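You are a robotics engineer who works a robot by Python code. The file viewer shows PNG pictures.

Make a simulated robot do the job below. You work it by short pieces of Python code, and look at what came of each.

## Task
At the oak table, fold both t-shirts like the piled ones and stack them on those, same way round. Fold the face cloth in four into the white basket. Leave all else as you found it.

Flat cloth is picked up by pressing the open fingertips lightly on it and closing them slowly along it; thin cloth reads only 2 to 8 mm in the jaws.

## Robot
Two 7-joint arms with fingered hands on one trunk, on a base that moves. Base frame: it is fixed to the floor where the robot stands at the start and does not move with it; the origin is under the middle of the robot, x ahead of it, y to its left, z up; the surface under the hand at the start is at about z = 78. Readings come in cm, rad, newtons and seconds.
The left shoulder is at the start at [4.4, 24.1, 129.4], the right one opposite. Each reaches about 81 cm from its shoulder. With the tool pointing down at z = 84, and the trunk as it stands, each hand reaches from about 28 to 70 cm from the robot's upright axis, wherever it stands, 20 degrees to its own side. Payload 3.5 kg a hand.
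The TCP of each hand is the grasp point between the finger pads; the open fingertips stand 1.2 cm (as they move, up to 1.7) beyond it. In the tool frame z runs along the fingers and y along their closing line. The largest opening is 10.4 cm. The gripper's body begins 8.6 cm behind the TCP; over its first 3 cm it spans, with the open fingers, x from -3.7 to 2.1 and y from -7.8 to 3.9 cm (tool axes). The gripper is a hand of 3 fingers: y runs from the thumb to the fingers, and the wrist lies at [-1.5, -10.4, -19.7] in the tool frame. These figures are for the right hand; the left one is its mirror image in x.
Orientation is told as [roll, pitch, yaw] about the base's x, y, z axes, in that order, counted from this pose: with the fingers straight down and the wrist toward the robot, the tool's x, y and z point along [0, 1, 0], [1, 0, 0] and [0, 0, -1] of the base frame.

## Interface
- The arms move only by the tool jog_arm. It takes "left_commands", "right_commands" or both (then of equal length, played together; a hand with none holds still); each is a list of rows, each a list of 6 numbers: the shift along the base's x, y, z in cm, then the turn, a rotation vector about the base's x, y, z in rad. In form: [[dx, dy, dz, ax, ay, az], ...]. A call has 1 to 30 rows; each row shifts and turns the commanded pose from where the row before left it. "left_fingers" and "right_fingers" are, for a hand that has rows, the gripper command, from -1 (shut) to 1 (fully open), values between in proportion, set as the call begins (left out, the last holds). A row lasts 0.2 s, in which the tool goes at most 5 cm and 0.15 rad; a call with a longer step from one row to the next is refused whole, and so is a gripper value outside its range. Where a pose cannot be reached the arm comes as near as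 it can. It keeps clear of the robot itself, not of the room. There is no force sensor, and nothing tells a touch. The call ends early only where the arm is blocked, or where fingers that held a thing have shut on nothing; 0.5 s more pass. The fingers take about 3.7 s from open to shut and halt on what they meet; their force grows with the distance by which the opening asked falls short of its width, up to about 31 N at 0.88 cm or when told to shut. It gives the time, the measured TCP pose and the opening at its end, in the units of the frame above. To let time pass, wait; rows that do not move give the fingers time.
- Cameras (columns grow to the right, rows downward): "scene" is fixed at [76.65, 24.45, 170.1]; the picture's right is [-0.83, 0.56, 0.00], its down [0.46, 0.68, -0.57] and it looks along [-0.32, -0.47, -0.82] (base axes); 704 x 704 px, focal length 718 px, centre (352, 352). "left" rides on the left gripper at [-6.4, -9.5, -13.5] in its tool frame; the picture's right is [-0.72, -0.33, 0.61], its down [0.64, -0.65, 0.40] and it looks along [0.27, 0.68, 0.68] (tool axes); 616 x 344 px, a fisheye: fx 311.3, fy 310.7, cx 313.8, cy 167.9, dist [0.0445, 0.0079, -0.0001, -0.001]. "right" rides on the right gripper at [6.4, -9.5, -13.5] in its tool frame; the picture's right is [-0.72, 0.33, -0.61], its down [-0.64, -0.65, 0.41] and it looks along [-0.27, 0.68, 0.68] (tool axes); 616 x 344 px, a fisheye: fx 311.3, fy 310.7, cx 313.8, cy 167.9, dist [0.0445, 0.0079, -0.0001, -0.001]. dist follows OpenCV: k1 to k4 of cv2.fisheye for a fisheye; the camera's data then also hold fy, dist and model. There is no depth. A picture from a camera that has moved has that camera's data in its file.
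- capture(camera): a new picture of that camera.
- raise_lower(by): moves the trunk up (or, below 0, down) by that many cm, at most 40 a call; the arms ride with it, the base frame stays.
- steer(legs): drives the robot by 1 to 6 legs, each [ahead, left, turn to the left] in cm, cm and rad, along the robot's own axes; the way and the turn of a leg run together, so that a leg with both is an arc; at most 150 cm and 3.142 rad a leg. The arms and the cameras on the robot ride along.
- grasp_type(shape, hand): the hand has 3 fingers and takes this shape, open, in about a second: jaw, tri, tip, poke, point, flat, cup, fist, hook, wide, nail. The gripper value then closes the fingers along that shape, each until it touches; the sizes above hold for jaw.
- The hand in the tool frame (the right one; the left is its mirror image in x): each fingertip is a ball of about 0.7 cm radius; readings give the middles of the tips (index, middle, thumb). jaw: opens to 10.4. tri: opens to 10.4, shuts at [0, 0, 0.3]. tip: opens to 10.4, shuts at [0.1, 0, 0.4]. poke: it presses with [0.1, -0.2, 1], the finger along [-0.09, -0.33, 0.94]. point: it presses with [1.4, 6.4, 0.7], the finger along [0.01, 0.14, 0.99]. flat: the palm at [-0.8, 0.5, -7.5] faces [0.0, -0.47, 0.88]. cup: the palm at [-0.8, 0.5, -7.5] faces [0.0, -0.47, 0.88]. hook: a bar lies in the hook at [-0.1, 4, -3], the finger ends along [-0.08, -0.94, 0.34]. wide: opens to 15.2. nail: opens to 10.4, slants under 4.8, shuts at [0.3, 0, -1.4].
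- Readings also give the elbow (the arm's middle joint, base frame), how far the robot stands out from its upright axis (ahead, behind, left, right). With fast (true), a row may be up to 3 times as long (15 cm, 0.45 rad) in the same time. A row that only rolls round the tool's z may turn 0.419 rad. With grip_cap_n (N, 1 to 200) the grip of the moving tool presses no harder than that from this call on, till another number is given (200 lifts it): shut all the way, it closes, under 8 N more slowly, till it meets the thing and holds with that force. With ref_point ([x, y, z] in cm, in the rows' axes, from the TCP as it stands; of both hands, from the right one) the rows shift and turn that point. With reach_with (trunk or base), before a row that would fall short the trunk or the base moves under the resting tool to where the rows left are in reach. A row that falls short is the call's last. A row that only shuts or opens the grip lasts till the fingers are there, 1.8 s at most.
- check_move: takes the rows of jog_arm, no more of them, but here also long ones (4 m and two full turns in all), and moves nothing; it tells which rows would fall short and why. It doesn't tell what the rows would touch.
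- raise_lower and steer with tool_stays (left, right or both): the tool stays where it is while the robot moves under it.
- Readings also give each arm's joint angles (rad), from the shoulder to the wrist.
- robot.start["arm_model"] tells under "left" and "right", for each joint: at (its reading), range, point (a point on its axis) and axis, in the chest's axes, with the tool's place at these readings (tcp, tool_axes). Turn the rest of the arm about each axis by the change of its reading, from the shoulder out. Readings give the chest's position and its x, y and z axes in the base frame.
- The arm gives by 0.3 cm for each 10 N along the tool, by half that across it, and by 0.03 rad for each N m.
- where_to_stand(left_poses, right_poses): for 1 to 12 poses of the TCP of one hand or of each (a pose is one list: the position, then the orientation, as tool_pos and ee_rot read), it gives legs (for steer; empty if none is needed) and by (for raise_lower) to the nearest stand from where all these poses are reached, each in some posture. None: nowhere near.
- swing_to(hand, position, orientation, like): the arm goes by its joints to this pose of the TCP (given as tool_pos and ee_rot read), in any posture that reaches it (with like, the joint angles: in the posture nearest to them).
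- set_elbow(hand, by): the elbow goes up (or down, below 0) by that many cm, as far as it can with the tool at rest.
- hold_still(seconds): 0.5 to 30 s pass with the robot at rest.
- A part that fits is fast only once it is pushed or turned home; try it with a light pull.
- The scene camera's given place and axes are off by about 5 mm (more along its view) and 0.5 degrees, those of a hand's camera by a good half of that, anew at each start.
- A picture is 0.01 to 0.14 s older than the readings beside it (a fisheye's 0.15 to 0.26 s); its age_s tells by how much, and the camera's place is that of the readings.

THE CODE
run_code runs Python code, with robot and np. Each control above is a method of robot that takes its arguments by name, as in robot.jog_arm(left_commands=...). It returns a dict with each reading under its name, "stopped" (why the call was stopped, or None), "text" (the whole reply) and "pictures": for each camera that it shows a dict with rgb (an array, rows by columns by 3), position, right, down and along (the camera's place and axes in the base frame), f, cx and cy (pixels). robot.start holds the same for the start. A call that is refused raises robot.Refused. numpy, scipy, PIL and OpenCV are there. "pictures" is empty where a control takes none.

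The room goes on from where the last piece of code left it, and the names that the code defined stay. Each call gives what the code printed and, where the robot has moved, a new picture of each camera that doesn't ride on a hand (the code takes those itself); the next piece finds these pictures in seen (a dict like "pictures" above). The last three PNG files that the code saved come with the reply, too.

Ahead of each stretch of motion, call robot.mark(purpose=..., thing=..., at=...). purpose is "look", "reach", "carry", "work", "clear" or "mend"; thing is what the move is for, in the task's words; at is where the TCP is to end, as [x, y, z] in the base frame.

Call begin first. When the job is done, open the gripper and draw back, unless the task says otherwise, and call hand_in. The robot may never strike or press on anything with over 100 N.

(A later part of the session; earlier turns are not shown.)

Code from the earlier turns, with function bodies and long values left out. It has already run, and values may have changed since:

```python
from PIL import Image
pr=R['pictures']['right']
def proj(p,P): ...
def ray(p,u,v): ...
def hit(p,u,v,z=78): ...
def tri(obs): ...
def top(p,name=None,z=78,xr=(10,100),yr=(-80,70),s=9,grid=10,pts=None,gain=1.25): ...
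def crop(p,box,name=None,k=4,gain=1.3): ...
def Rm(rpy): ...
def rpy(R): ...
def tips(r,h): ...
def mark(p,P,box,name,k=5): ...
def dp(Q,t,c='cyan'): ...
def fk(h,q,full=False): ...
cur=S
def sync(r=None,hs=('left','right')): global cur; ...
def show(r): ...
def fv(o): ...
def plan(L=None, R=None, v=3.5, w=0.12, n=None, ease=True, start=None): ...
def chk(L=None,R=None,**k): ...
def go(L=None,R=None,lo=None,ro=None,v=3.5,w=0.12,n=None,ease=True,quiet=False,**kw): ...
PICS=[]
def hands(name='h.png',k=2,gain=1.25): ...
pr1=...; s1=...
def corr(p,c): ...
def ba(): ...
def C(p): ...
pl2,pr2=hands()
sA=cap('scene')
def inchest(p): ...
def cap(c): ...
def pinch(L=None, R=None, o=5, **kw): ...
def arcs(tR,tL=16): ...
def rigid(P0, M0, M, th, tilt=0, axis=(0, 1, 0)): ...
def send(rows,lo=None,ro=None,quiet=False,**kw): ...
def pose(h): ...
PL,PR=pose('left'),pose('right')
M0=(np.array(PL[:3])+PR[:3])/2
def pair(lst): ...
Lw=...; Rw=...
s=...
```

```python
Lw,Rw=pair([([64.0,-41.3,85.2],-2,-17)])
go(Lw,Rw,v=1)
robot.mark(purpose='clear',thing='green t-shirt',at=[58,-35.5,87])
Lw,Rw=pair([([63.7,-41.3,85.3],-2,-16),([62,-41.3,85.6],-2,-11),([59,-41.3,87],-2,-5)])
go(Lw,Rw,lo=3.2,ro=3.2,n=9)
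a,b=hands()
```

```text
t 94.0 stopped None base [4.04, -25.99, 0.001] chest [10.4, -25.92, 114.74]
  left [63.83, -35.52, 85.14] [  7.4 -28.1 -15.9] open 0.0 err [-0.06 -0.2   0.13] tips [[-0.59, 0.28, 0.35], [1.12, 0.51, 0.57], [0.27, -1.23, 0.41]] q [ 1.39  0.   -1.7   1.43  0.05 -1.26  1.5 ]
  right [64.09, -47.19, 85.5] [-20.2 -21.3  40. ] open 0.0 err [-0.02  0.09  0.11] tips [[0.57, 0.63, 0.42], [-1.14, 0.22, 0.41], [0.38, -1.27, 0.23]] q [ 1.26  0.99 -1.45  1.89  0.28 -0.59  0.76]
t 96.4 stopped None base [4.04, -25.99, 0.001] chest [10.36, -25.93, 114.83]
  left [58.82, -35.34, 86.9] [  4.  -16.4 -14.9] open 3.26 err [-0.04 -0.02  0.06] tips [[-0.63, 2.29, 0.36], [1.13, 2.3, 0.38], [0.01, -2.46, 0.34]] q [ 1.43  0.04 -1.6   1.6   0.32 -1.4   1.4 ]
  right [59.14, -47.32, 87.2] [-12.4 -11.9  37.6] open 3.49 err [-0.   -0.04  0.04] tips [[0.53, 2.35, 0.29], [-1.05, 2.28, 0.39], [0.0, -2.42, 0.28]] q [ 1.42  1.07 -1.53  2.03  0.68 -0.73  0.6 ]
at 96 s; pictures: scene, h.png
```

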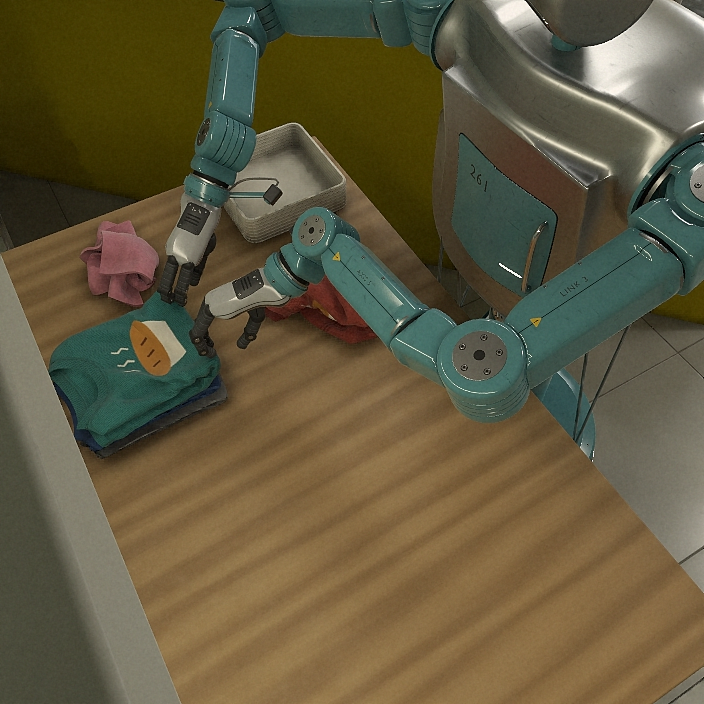

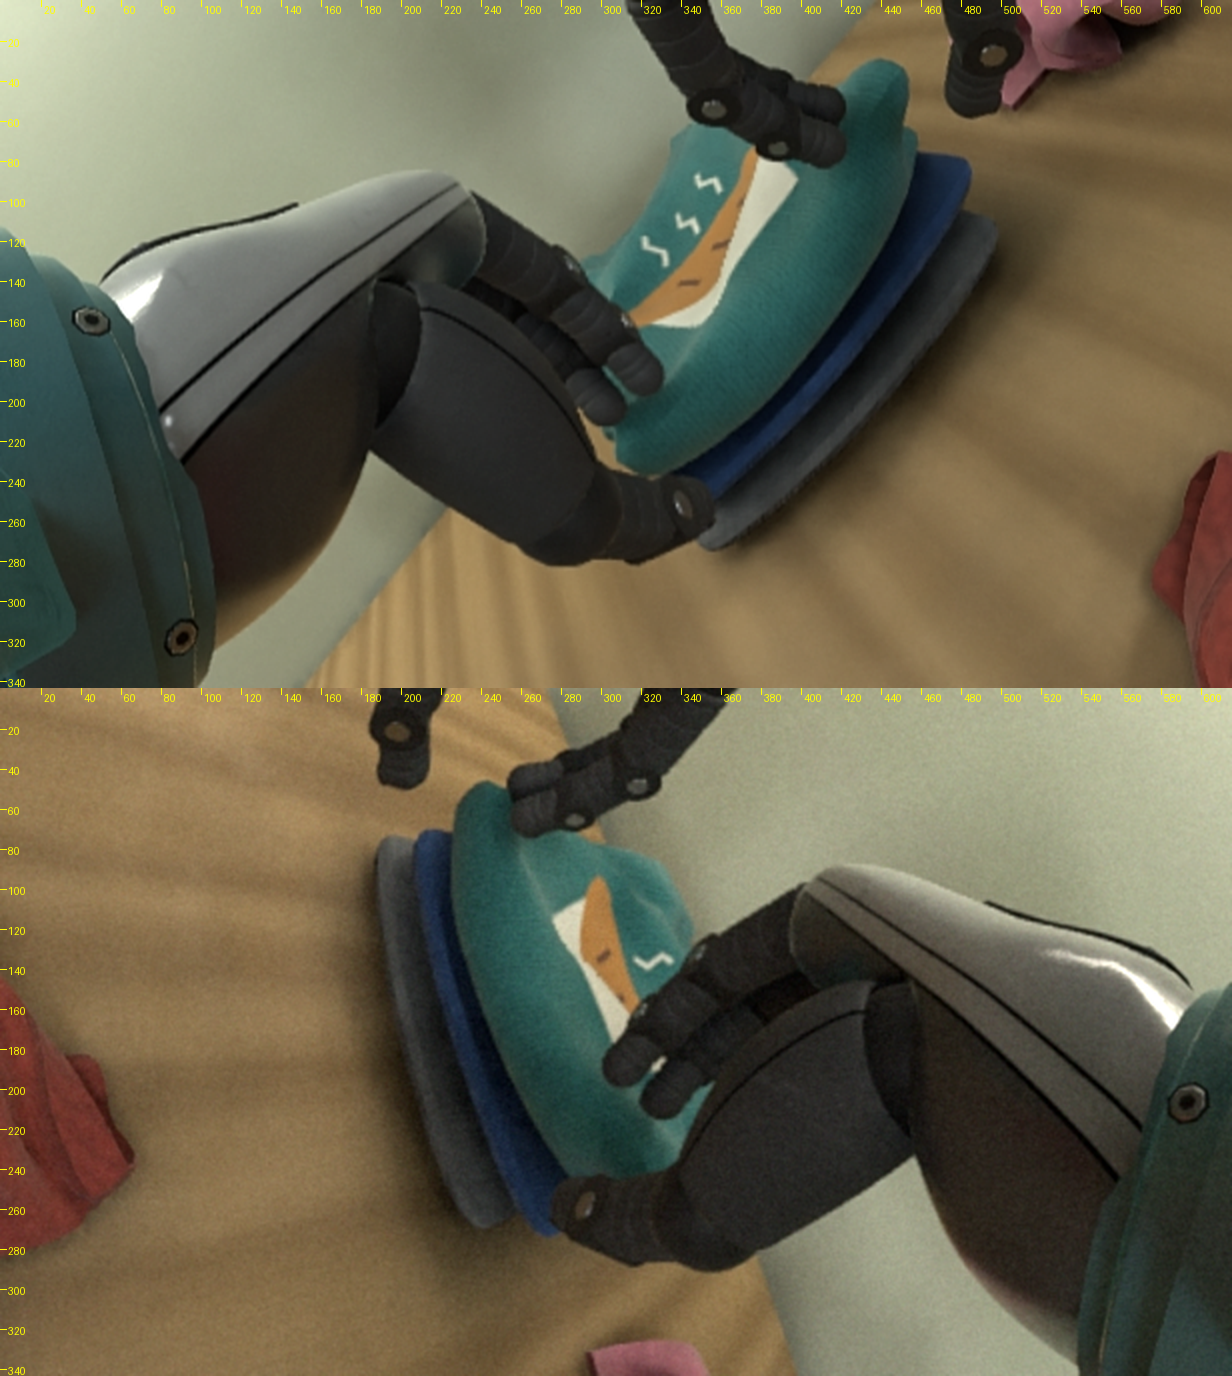

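```python
s=cap('scene'); crop(s,(30,270,250,480),'a.png',k=5,gain=1.6)
crop(a,(280,10,510,280),'b.png',k=4,gain=1.6); crop(b,(170,30,400,290),'c.png',k=4,gain=1.6)
```

```text
at 96 s; pictures: a.png, b.png, c.png
```

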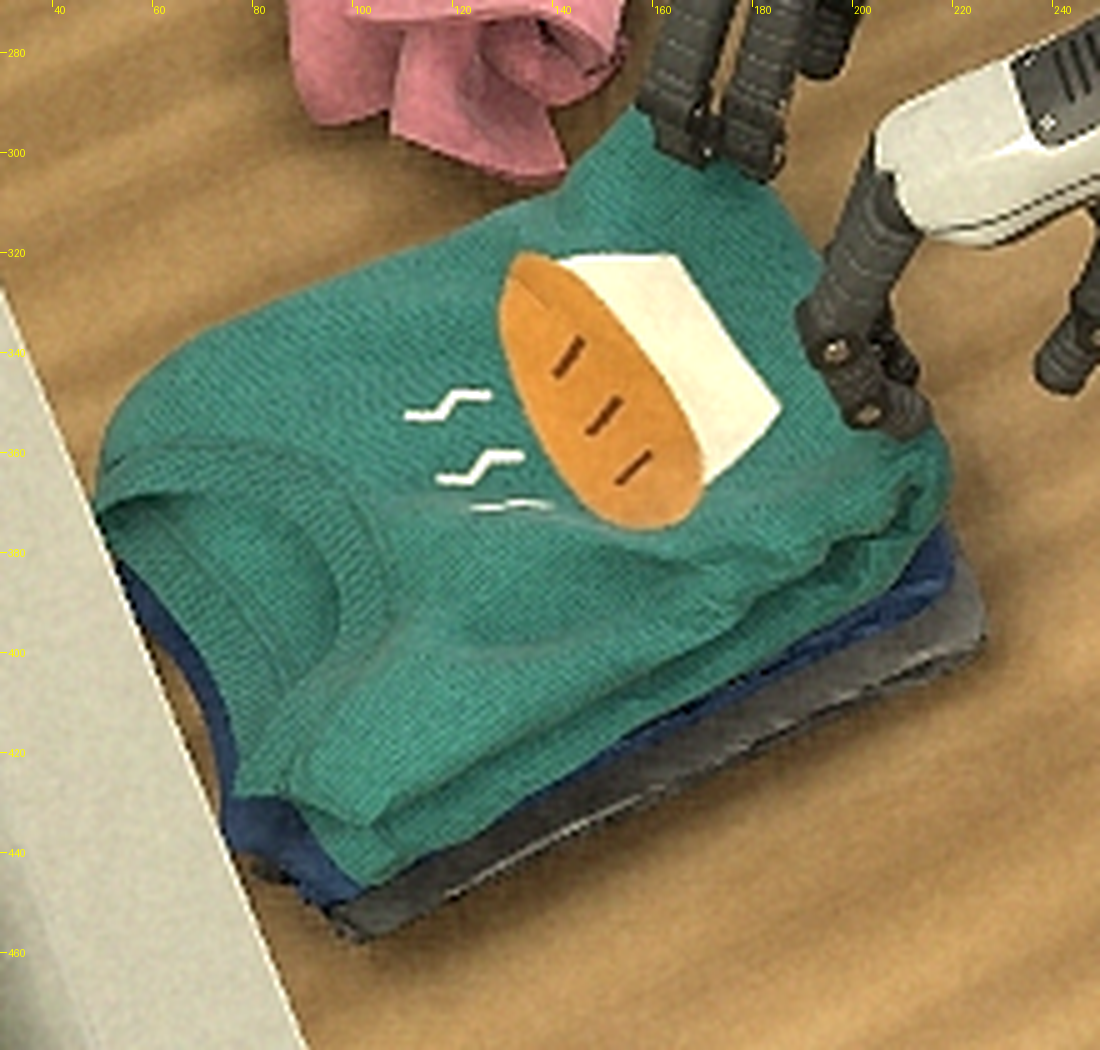

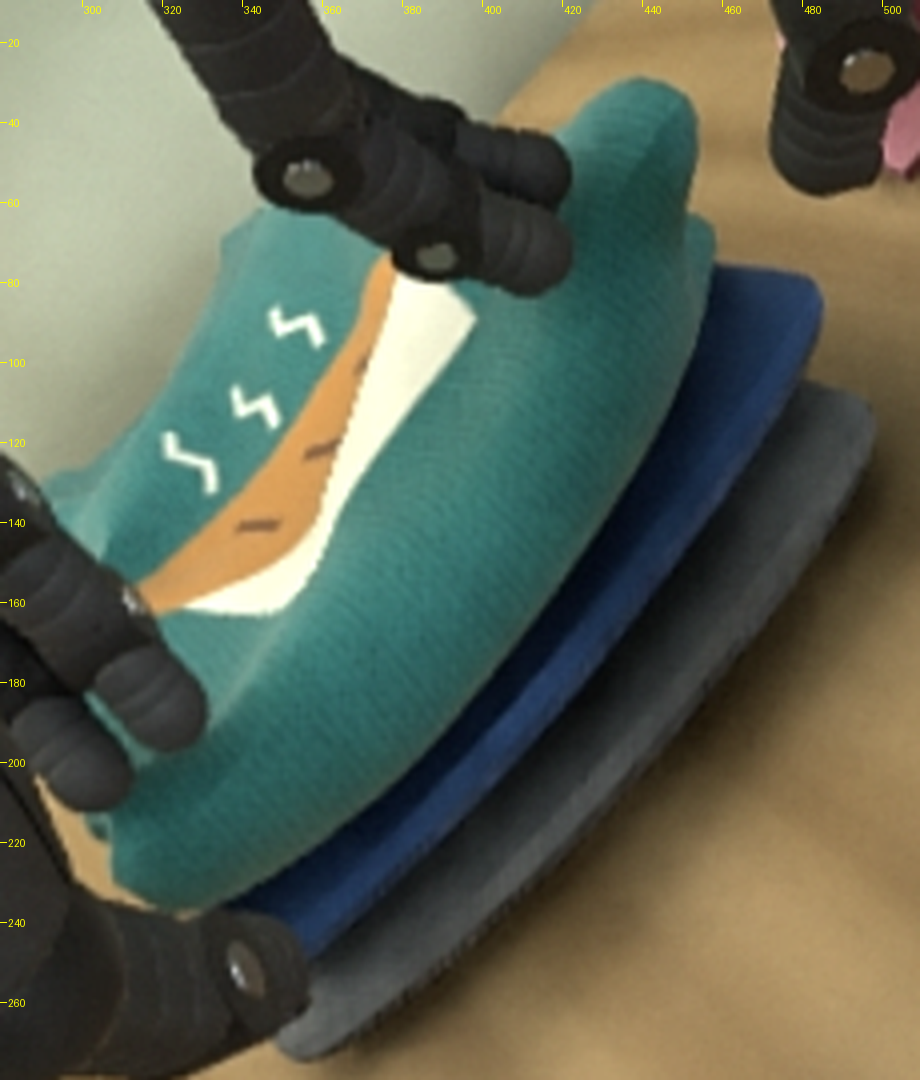

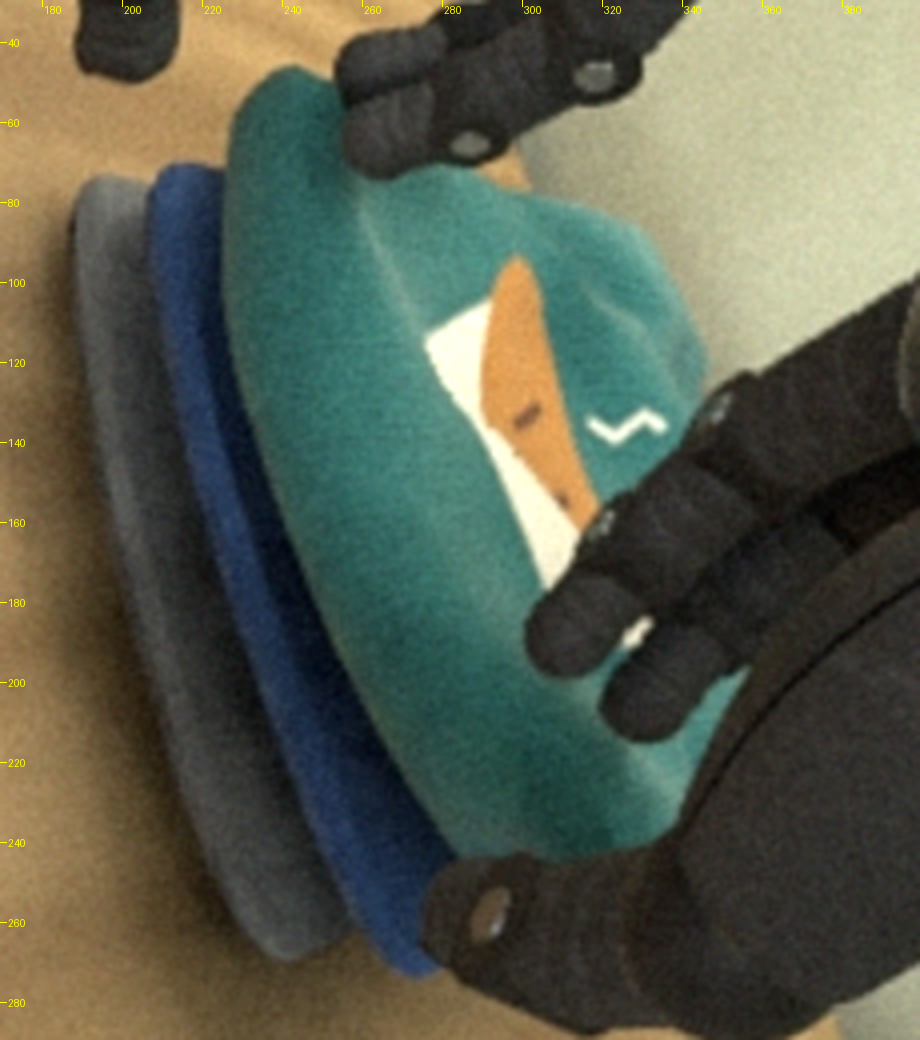

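```python
A_,B_,S_=C(a),C(b),C(s)
for n,o in dict(slashL=[(S_,156,363),(A_,344,141),(B_,301,133.5)],slashM=[(S_,150.3,352.5),(A_,359,122)],bowlR=[(S_,164.5,320.5),(A_,398,89)],bowlL=[(S_,185.5,351),(A_,350,162),(B_,276,115)],
  stL=[(S_,124,370.5),(A_,322,118),(B_,336,136)],stR=[(S_,110.5,352),(A_,349,86.5)],cornerR=[(S_,158,291),(A_,438,29)]).items():
    X,e=tri(o); print(n,X.round(1),e)
top(S_,'t.png',z=85,xr=(55,90),yr=(-58,-25),s=20,grid=5)
```

```text
slashL [ 68.4 -39.7  84.3] [array([-0. , -0.8]), array([-1.6,  3. ]), array([1. , 2.1])]
slashM [ 68.3 -42.   84.3] [array([-0.7, -0.9]), array([-0. ,  1.9])]
bowlR [ 64.3 -45.2  85.6] [array([-0.7, -1.2]), array([-0.1,  2.8])]
bowlL [ 64.  -38.7  85.1] [array([-0.2, -0.8]), array([-1.2,  3.3]), array([1. , 1.7])]
stL [ 72.8 -40.3  85.5] [array([-0.5, -1.1]), array([-2. ,  2.4]), array([-0.3,  1.9])]
stR [ 73.1 -44.6  85.1] [array([-0.6, -0.9]), array([-0. ,  1.5])]
cornerR [ 62.8 -50.   86.8] [array([-0.7, -1.9]), array([-0.3,  4.2])]
at 96 s; pictures: t.png
```

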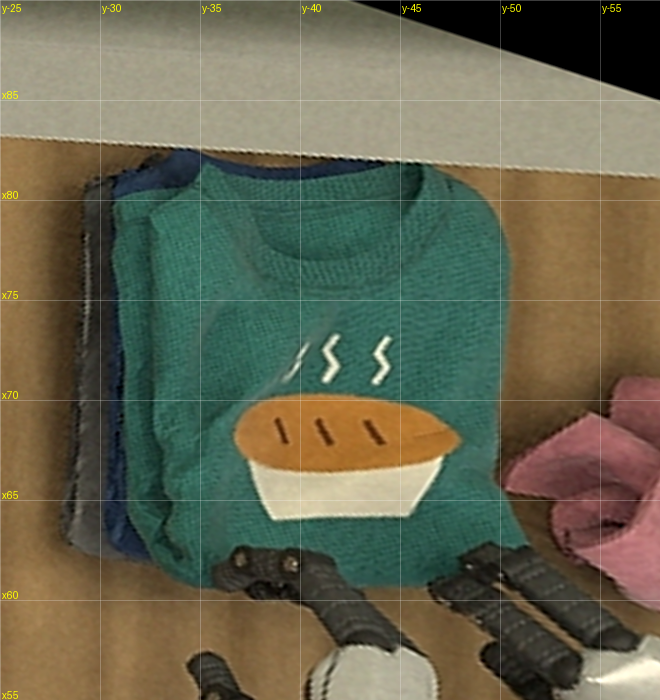

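```python
robot.mark(purpose='work',thing='green t-shirt',at=[61.3,-34.7,84])
Lw=[[60.5,-35,89,0,-6,-14],[61.4,-34.7,87,0,0,-12],[61.3,-34.7,84.0]]
Rw=[[60.5,-48.8,89.5,-4,-4,34],[61.8,-49.4,87.5,0,0,30],[61.5,-49.5,84.0]]
if chk(Lw,Rw,v=1.5):
    go(Lw,Rw,v=1.5)
    a,b=hands('h0.png',k=1)
    robot.mark(purpose='clear',thing='green t-shirt',at=[56,-28,96])
    go([[61,-34.5,89],[57,-28,96,0,0,-20]],[[61.2,-49.4,89],[56,-50,96,0,0,30]],v=3)
    a,b=hands(); s=cap('scene'); crop(s,(30,270,250,480),'a.png',k=4,gain=1.6)
```

```text
8 rows: every row is in reach
t 98.5 stopped None base [4.05, -25.99, 0.001] chest [10.32, -25.91, 114.84]
  left [61.31, -34.75, 84.2] [  0.   -0.4 -12. ] open 3.3 err [ 0.01 -0.05  0.2 ] tips [[-0.63, 2.29, 0.36], [1.13, 2.3, 0.38], [0.01, -2.46, 0.34]] q [ 1.43 -0.01 -1.49  1.28  0.64 -1.27  1.18]
  right [61.49, -49.46, 84.25] [ 0.  -0.4 30. ] open 3.33 err [-0.01  0.04  0.25] tips [[0.64, 2.26, 0.43], [-1.05, 2.28, 0.39], [0.0, -2.42, 0.28]] q [ 1.51  0.96 -1.59  1.7   1.18 -0.75  0.36]
t 100.4 stopped None base [4.04, -25.99, 0.001] chest [10.41, -25.94, 114.72]
  left [57.0, -28.05, 96.03] [  0.   -0.2 -20.2] open 3.26 err [ 0.   -0.05  0.03] tips [[-0.63, 2.29, 0.36], [1.13, 2.3, 0.38], [0.01, -2.46, 0.34]] q [ 1.58  0.28 -1.33  1.77  0.87 -1.48  1.07]
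  right [56.01, -50.02, 96.08] [ 0.  -0.2 29.9] open 3.26 err [ 0.01 -0.02  0.08] tips [[0.64, 2.26, 0.43], [-1.05, 2.28, 0.39], [0.0, -2.42, 0.28]] q [ 1.73  1.14 -1.5   2.02  1.34 -1.02  0.42]
at 100 s; pictures: scene, h0.png, h.png, a.png
```

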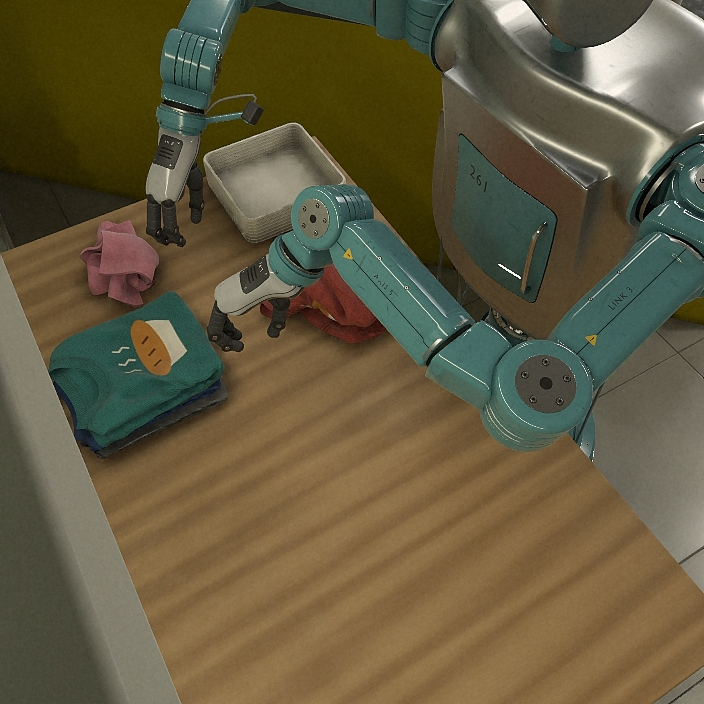

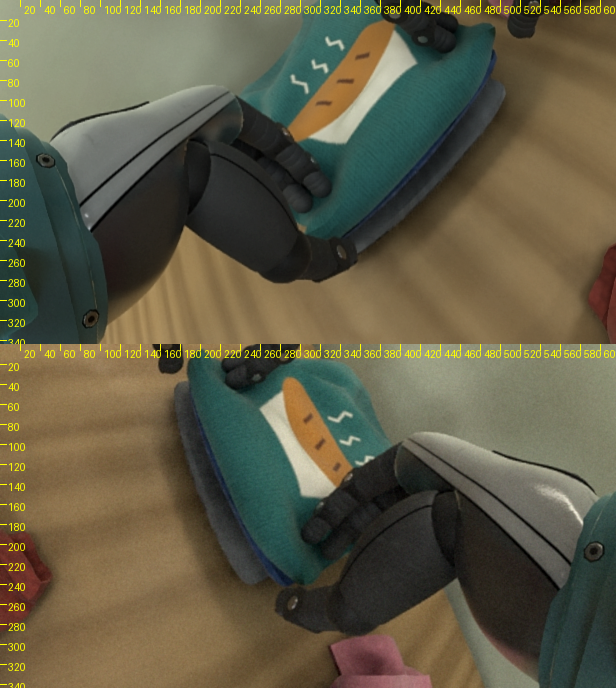

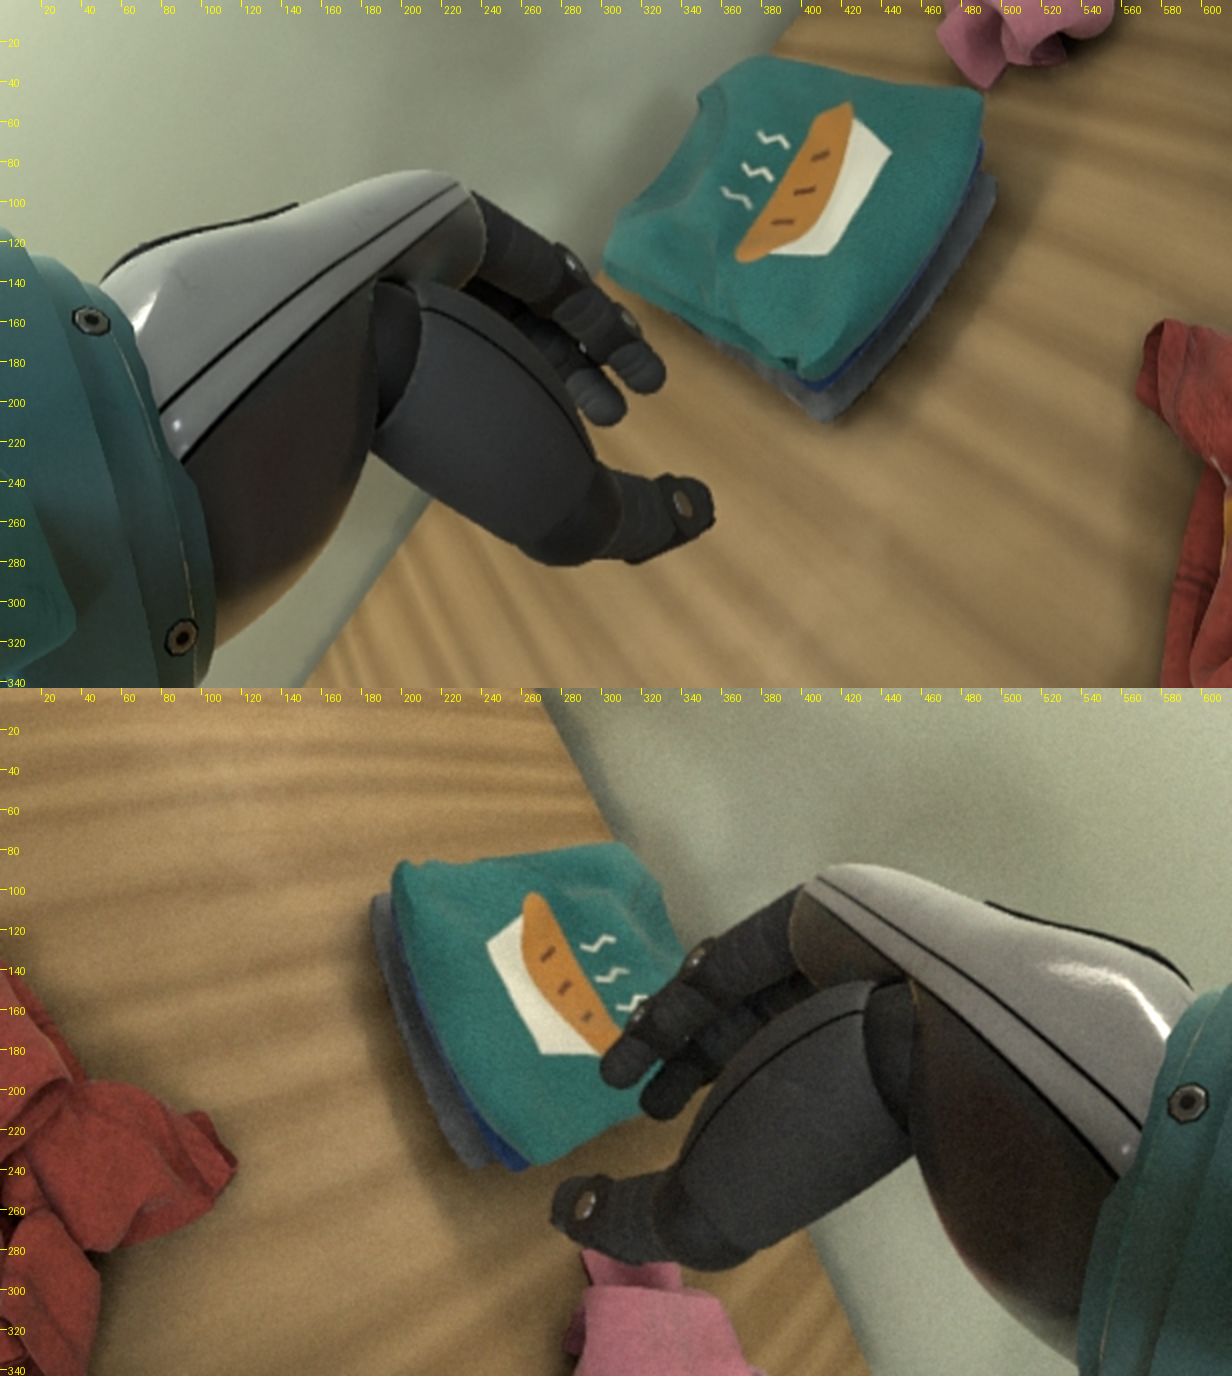

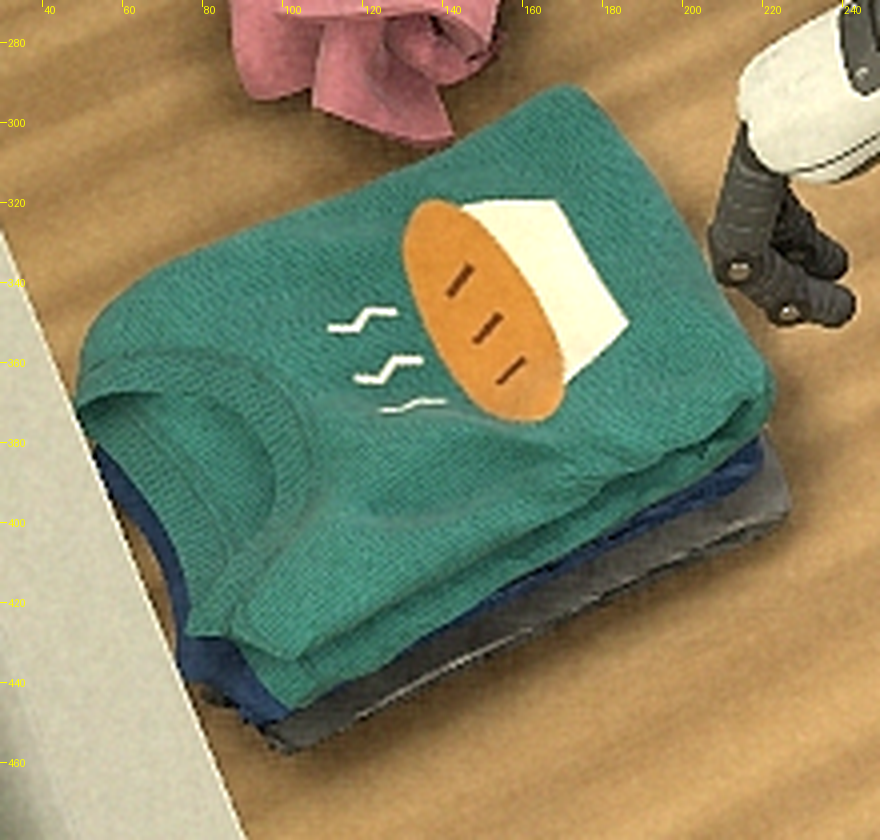

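```python
crop(sA if False else s1,(245,225,420,355),'a.png',k=8,gain=1.9)
crop(pr,(155,95,360,280),'b.png',k=6,gain=1.8)
I=Image.new('RGB',(1400,900)); 
I.paste(crop(pr1,(350,280,520,344),None,4,2.0),(0,0)); I.paste(crop(pr2,(400,280,570,344),None,4,2.0),(700,0))
I.paste(crop(a,(540,140,616,344),None,3,1.8),(0,270)); I.paste(crop(b,(0,120,130,344),None,3,1.8),(240,260))
pp=[p for p in PICS if p['cam']=='left' and abs(p['r']['time_s']-37.8)<.2][0]; I.paste(crop(pp,(270,0,430,70),None,4,1.8),(700,270))
pp=[p for p in PICS if p['cam']=='right' and abs(p['r']['time_s']-11.2)<.2][0]; I.paste(crop(pp,(370,275,540,344),None,4,1.8),(700,570))
I.save('c.png')
```

```text
Traceback (most recent call last):
  File "code45", line 7, in <module>
    pp=[p for p in PICS if p['cam']=='left' and abs(p['r']['time_s']-37.8)<.2][0]; I.paste(crop(pp,(270,0,430,70),None,4,1.8),(700,270))
                                                    ~~~~~~^^^^^^^^^^
KeyError: 'time_s'
at 100 s; pictures: a.png, b.png
```

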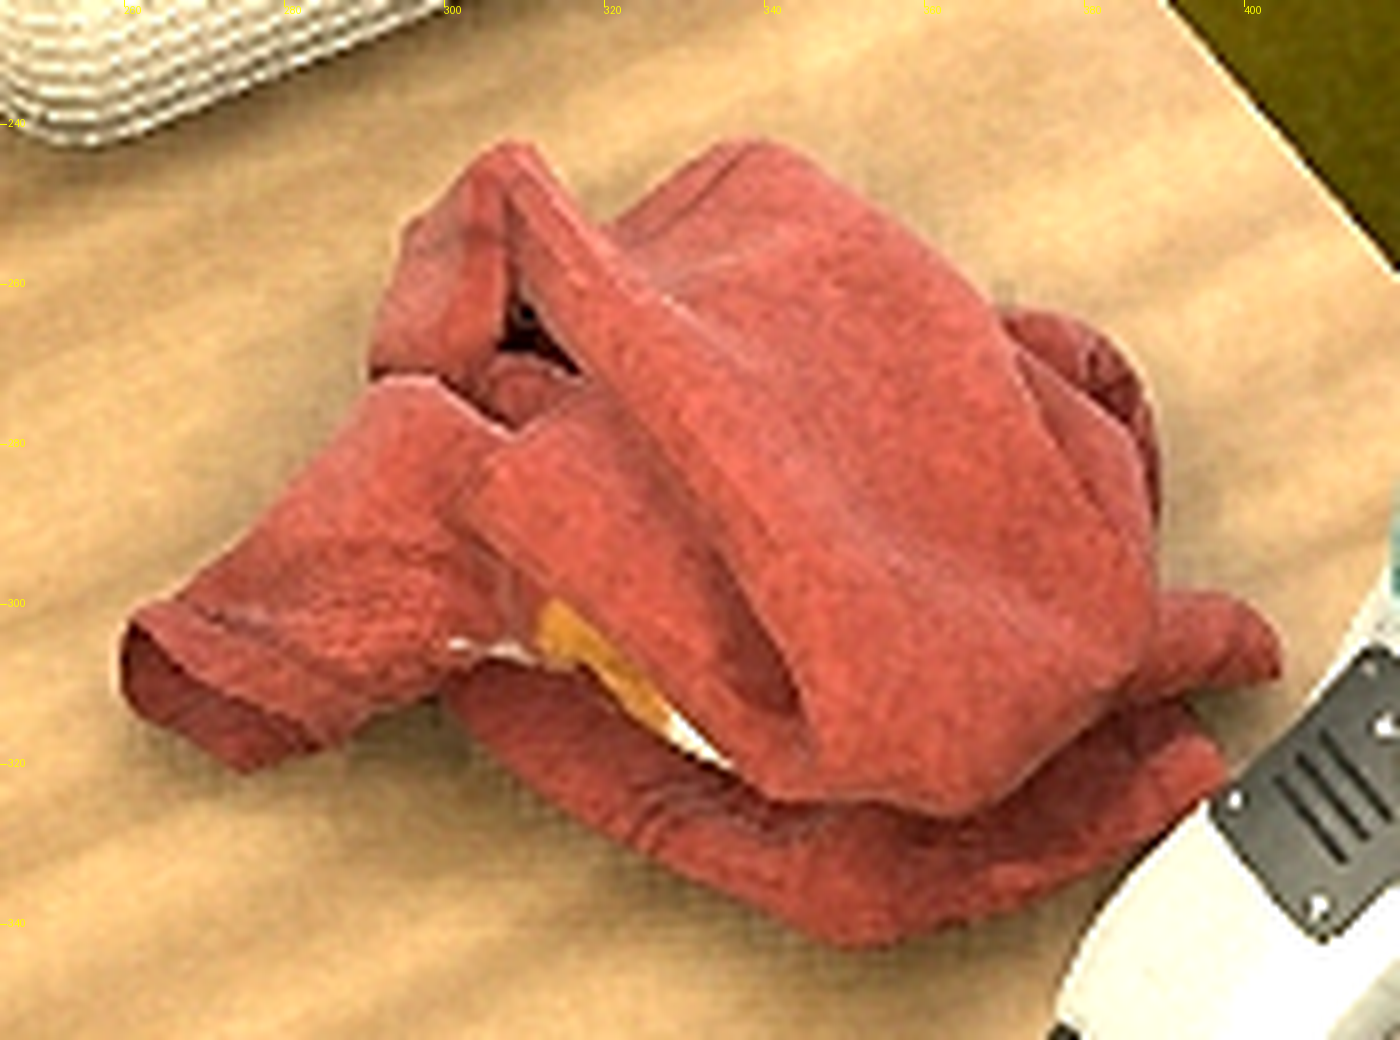

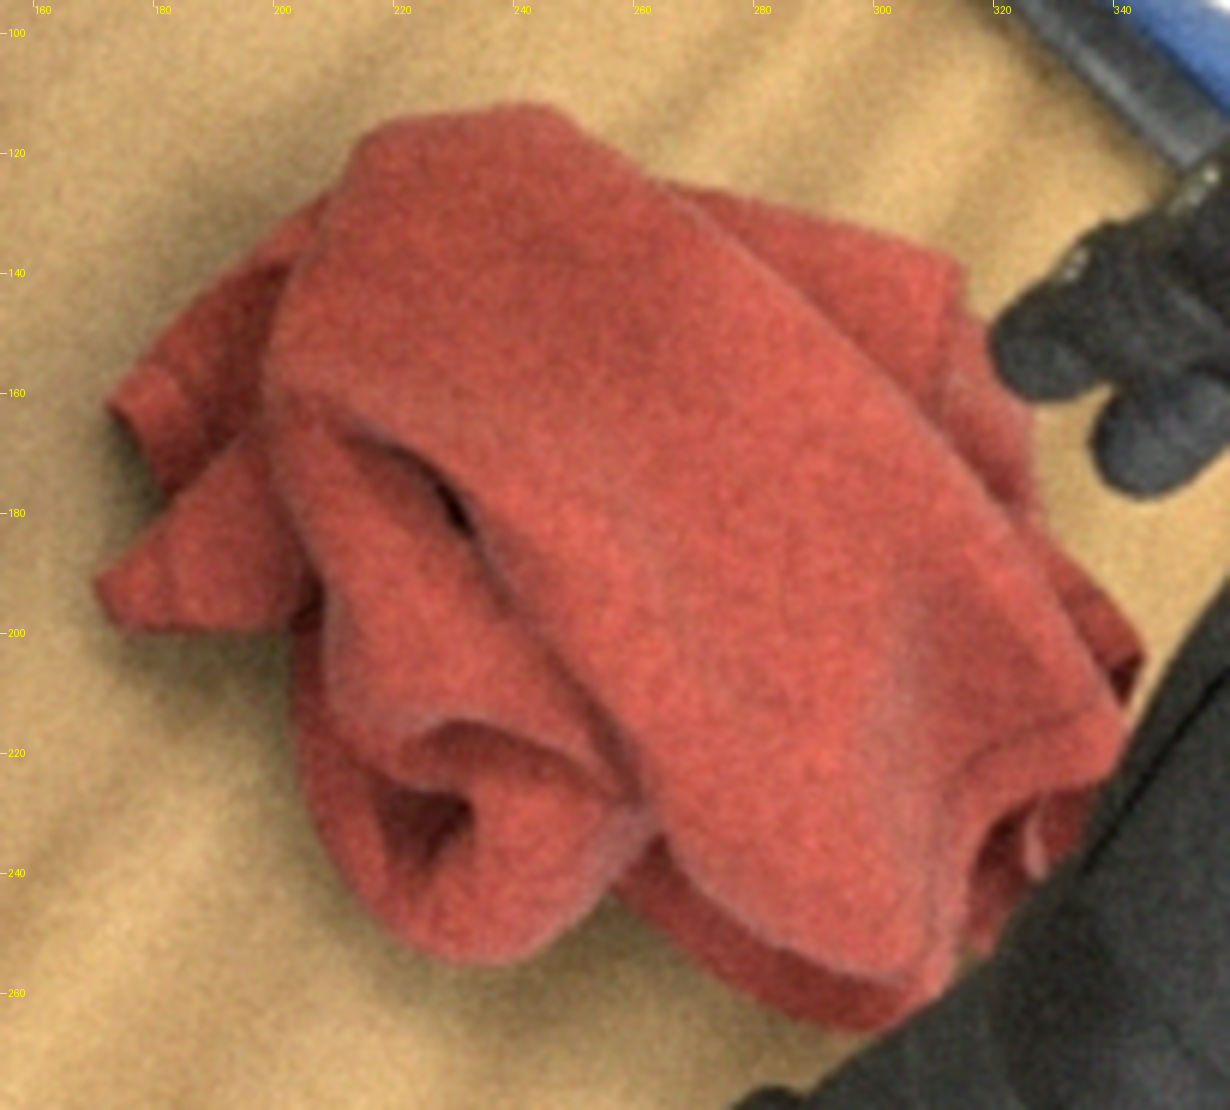

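```python
I=Image.new('RGB',(1300,1120)); 
I.paste(crop(a,(540,140,616,344),None,5,1.9),(0,0)); I.paste(crop(b,(0,120,130,344),None,5,1.9),(400,0)); I.save('a.png')
def pic(c,t): return [p for p in PICS if p['cam']==c and abs(p['r'].get('time_s',-9)-t)<.25][0]
I=Image.new('RGB',(1400,900)); 
I.paste(crop(pr1,(350,280,520,344),None,4,2.0),(0,0)); I.paste(crop(pr2,(400,280,570,344),None,4,2.0),(700,0))
I.paste(crop(pic('left',37.8),(270,0,430,70),None,6,1.8),(0,270)); I.save('b.png')
for o in([(C(s1),260.5,302.5),(C(a),581,161),(C(b),117,237)],[(C(s1),275,321),(C(a),569,196),(C(b),96,211)],[(C(s1),404.5,309),(C(pr),171,192)],[(C(s1),397,321),(C(pr),173,162)],[(C(s1),309,243),(C(pr),341,218)],[(C(s1),338,242),(C(pr),308,260)]): print(tri(o))
```

```text
(array([ 49.14955532, -44.11753626,  80.28839392]), [array([-0. , -0.5]), array([-1. ,  0.7]), array([-0.2,  0.6])])
(array([ 48.62901874, -40.9091888 ,  78.73157118]), [array([-0.7, -1.2]), array([0.4, 4.2]), array([2.2, 0.5])])
(array([ 29.97352027, -31.304994  ,  78.50457015]), [array([-0.3, -0.2]), array([-0.6, -0. ])])
(array([ 32.61857866, -29.53686311,  79.06639134]), [array([0.4, 0.2]), array([0.7, 0.1])])
(array([ 37.65889808, -47.72645071,  84.09557614]), [array([-0.4, -0.7]), array([-1.1, -0.2])])
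(array([ 32.21507832, -47.45780228,  81.26931348]), [array([-0.2, -0.3]), array([-0.5, -0.1])])
at 100 s; pictures: a.png, b.png
```

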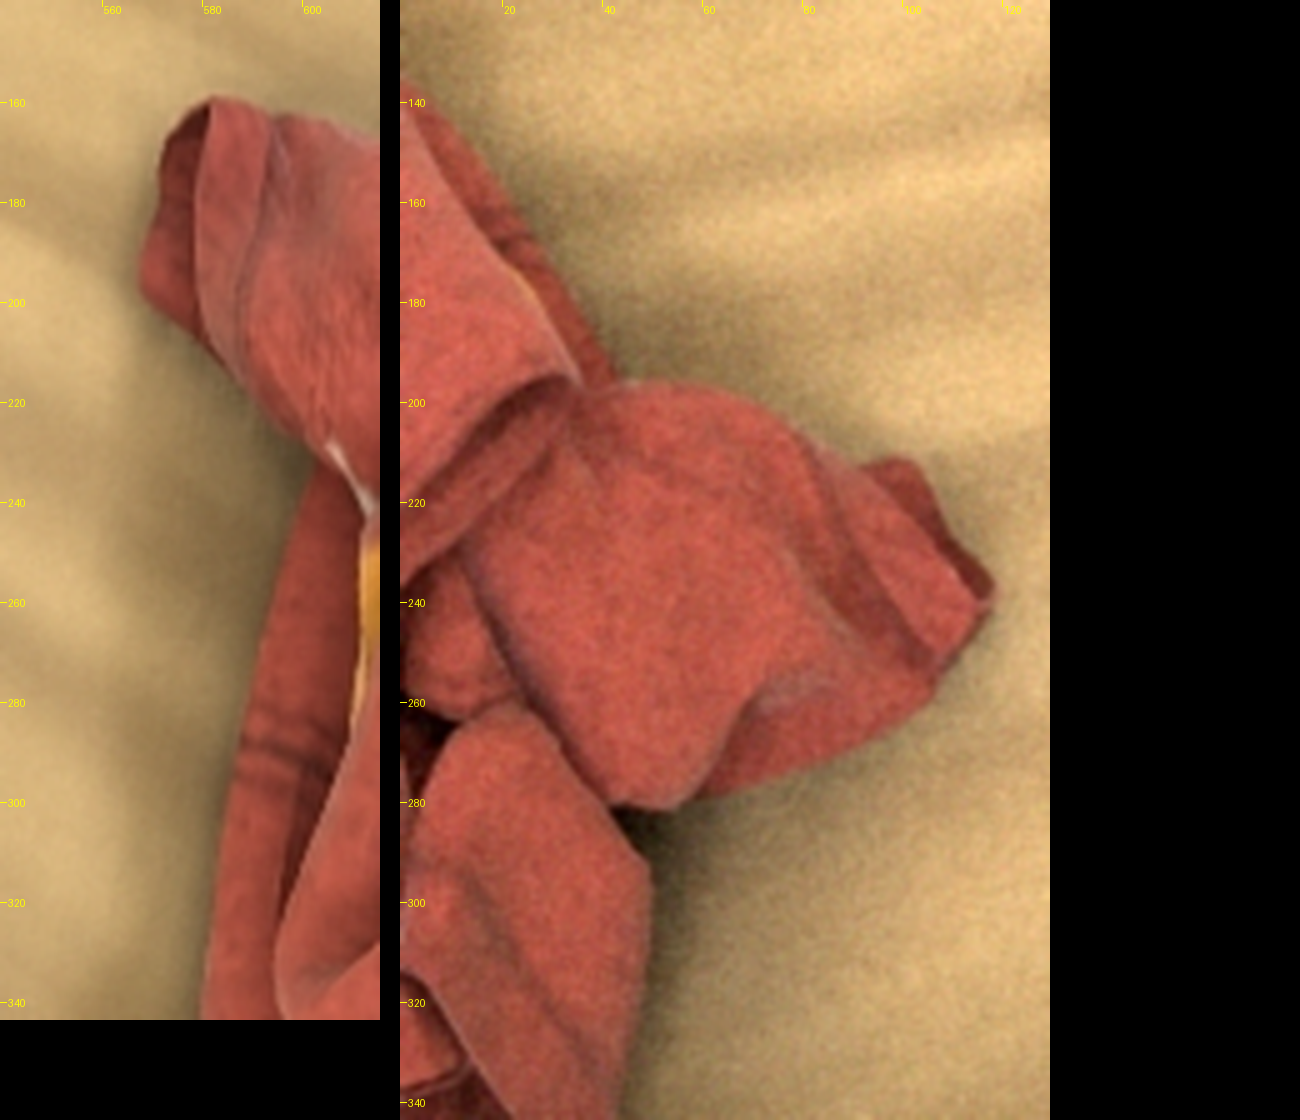

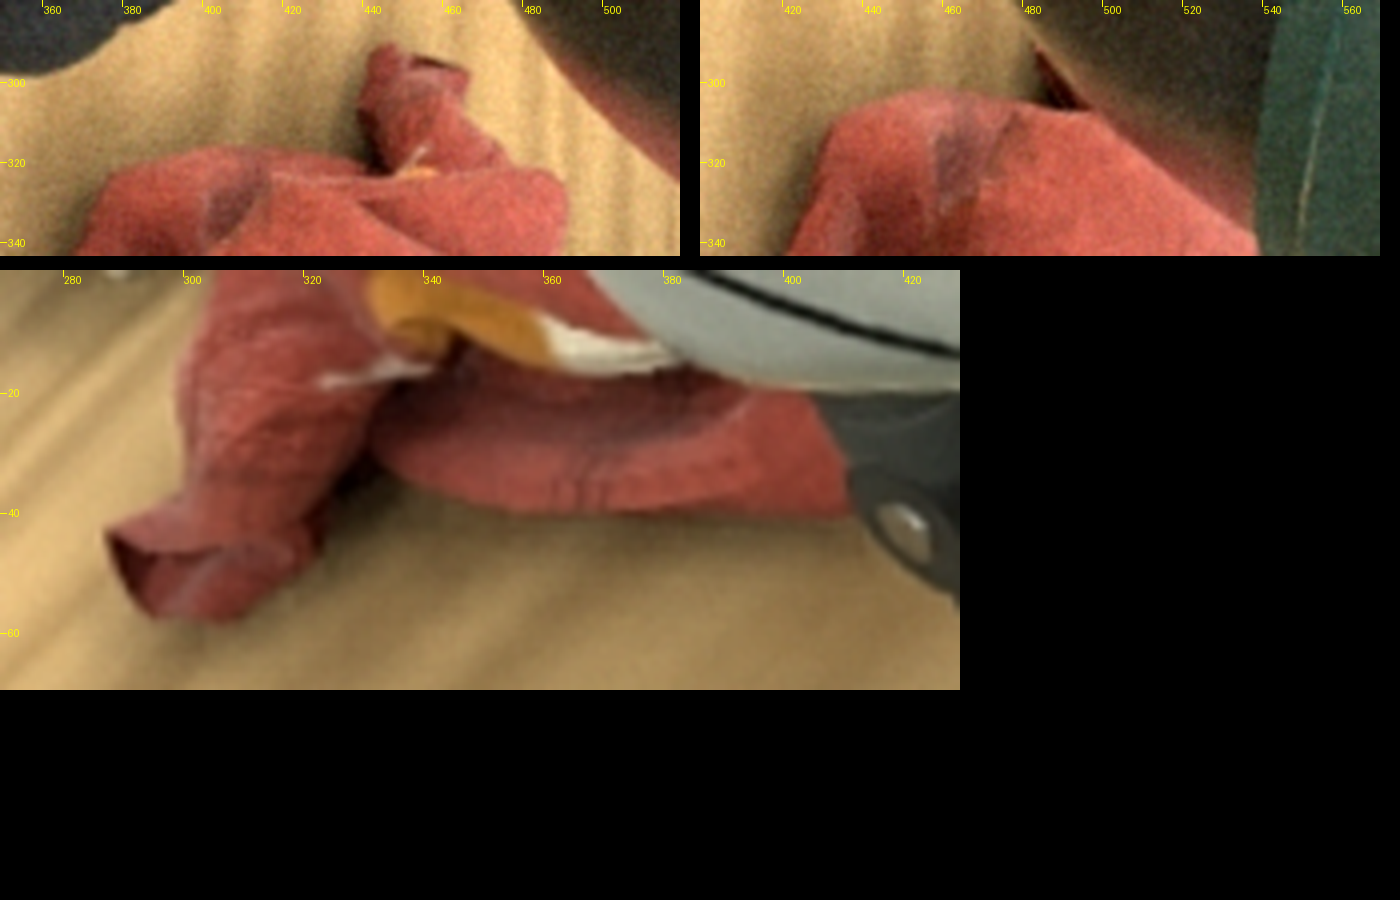

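```python
for o in([(C(s1),293,272),(C(b),52,281)],[(C(s1),266,300),(C(b),106,257),(C(a),593,162)],[(C(s1),301,305),(C(a),606,229)],[(C(s1),324,328),(C(a),594,290),(C(b),22,167)]): print(tri(o))
robot.mark(purpose='reach',thing='red t-shirt',at=[57,-28,96])
r=robot.raise_lower(by=15,tool_stays='both'); sync(r); show(r); print(r['left_elbow'],r['right_elbow'])
top(C(s1),'t.png',z=79.5,xr=(22,55),yr=(-58,-22),s=24,grid=5)
Lw=[[46,-24,94,0,0,-45],[34,-28.5,88,0,0,-60],[33.4,-29.3,79.2]]; Rw=[[53,-49,94,0,0,-10],[46.5,-46.5,88,0,0,-55],[46,-46.5,79.2]]
chk(Lw,Rw)
```

```text
(array([ 42.32926218, -45.64934965,  81.64310382]), [array([-1.4,  0.4]), array([-3.,  0.])])
(array([ 47.87045291, -45.16527539,  78.90773847]), [array([-0.9, -0.3]), array([ 1.3, -0.8]), array([2.1, 2.1])])
(array([ 44.50025866, -39.29473644,  81.3208799 ]), [array([-0.4, -0.1]), array([0.3, 0.7])])
(array([ 42.88887726, -34.87534469,  79.19285891]), [array([ 0.8, -0.8]), array([-1.3,  0.9]), array([1.3, 0.9])])
t 103.3 stopped None base [4.05, -25.99, 0.001] chest [6.35, -25.94, 129.75]
  left [57.02, -28.06, 95.91] [  0.   -0.1 -20.2] open 3.26 err [0. 0. 0.] tips [[-0.63, 2.29, 0.36], [1.13, 2.3, 0.38], [0.01, -2.46, 0.34]] q [ 1.26  0.23 -1.53  1.47  0.66 -1.12  1.04]
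  right [56.01, -49.98, 95.96] [ 0.1 -0.1 30. ] open 3.26 err [0. 0. 0.] tips [[0.64, 2.26, 0.43], [-1.05, 2.28, 0.39], [0.0, -2.42, 0.28]] q [ 1.37  0.97 -1.68  1.72  1.11 -0.66  0.42]
[36.3, 2.3, 118.8] [27.0, -73.3, 124.3]
17 rows: every row is in reach
at 103 s; pictures: scene, t.png
```

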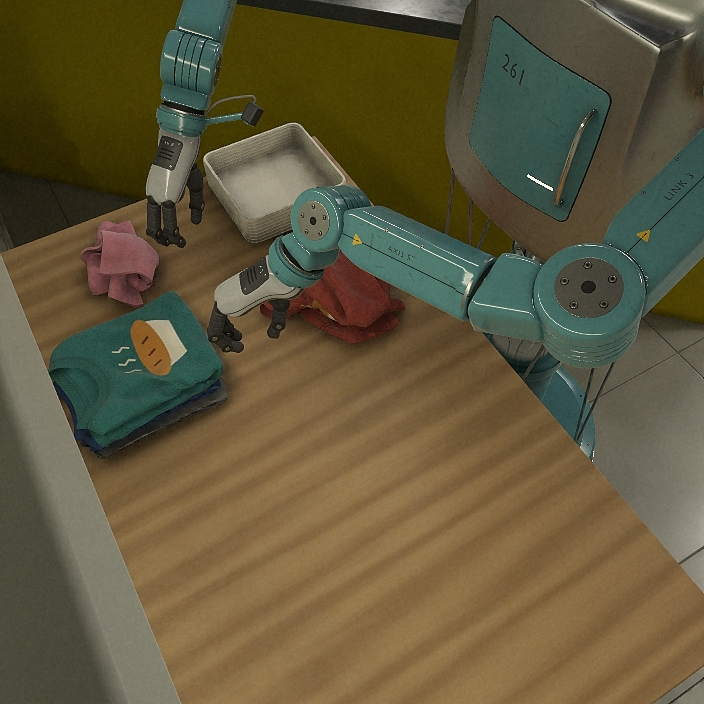

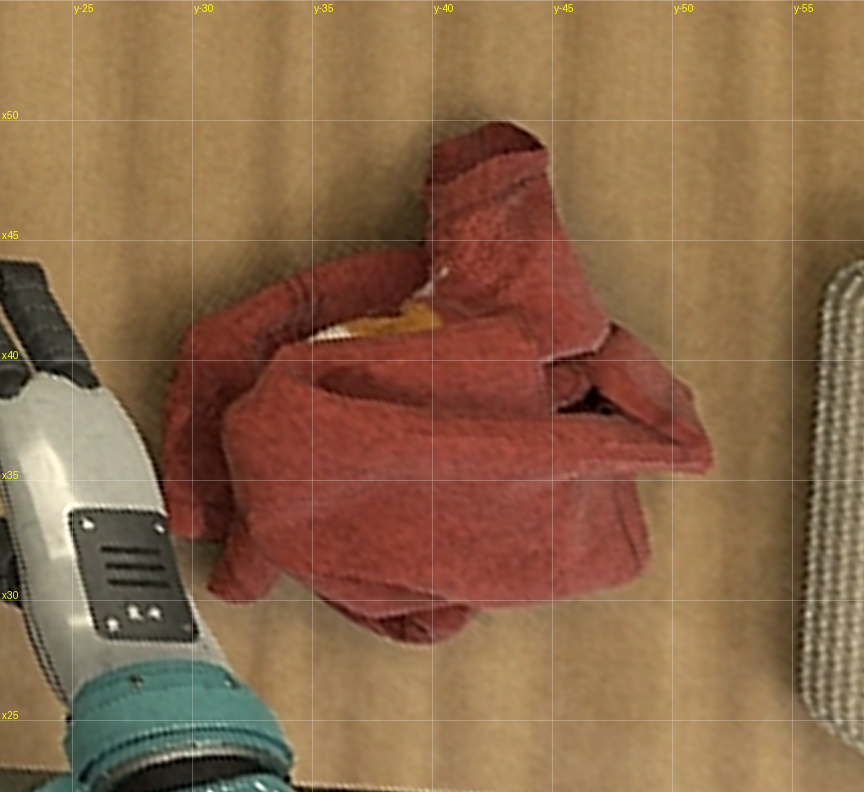

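```python
Lw=[[47,-24,95,0,0,-42],[35,-27.5,90,0,0,-62],[33.6,-29,87.5,0,0,-65]]; Rw=[[54,-49,94,0,0,-5],[47,-47,90,0,0,-52],[45.5,-46.4,87.5,0,0,-62]]
if chk(Lw+[[33.6,-29,79.2]],Rw+[[45.5,-46.4,79.2]]):
    robot.mark(purpose='reach',thing='red t-shirt',at=[33.6,-29,79.2])
    go(Lw,Rw,lo=4,ro=4)
    a,b=hands(gain=1.6)
    top(C(a),'t.png',z=79,xr=(22,55),yr=(-58,-22),s=20,grid=5,pts=tips(cur,'left'),gain=1.6);top(C(b),'t2.png',z=79,xr=(22,55),yr=(-58,-22),s=20,grid=5,pts=tips(cur,'right'),gain=1.6)
```

```text
18 rows: every row is in reach
t 106.8 stopped None base [4.04, -25.99, 0.001] chest [6.31, -25.94, 129.8]
  left [33.53, -29.01, 87.6] [  0.1   0.1 -64.6] open 3.9 err [-0.07 -0.01  0.1 ] tips [[-0.65, 2.65, 0.38], [1.09, 2.73, 0.41], [0.02, -2.68, 0.28]] q [ 1.04  0.44 -1.79  2.02  0.45 -0.9   0.74]
  right [45.44, -46.43, 87.61] [ -0.1   0.  -62.3] open 3.94 err [-0.06 -0.03  0.11] tips [[0.56, 2.63, 0.38], [-1.08, 2.74, 0.43], [0.05, -2.76, 0.33]] q [ 0.94  0.56 -1.48  1.83  0.46 -1.91  2.31]
at 107 s; pictures: scene, h.png, t.png, t2.png
```

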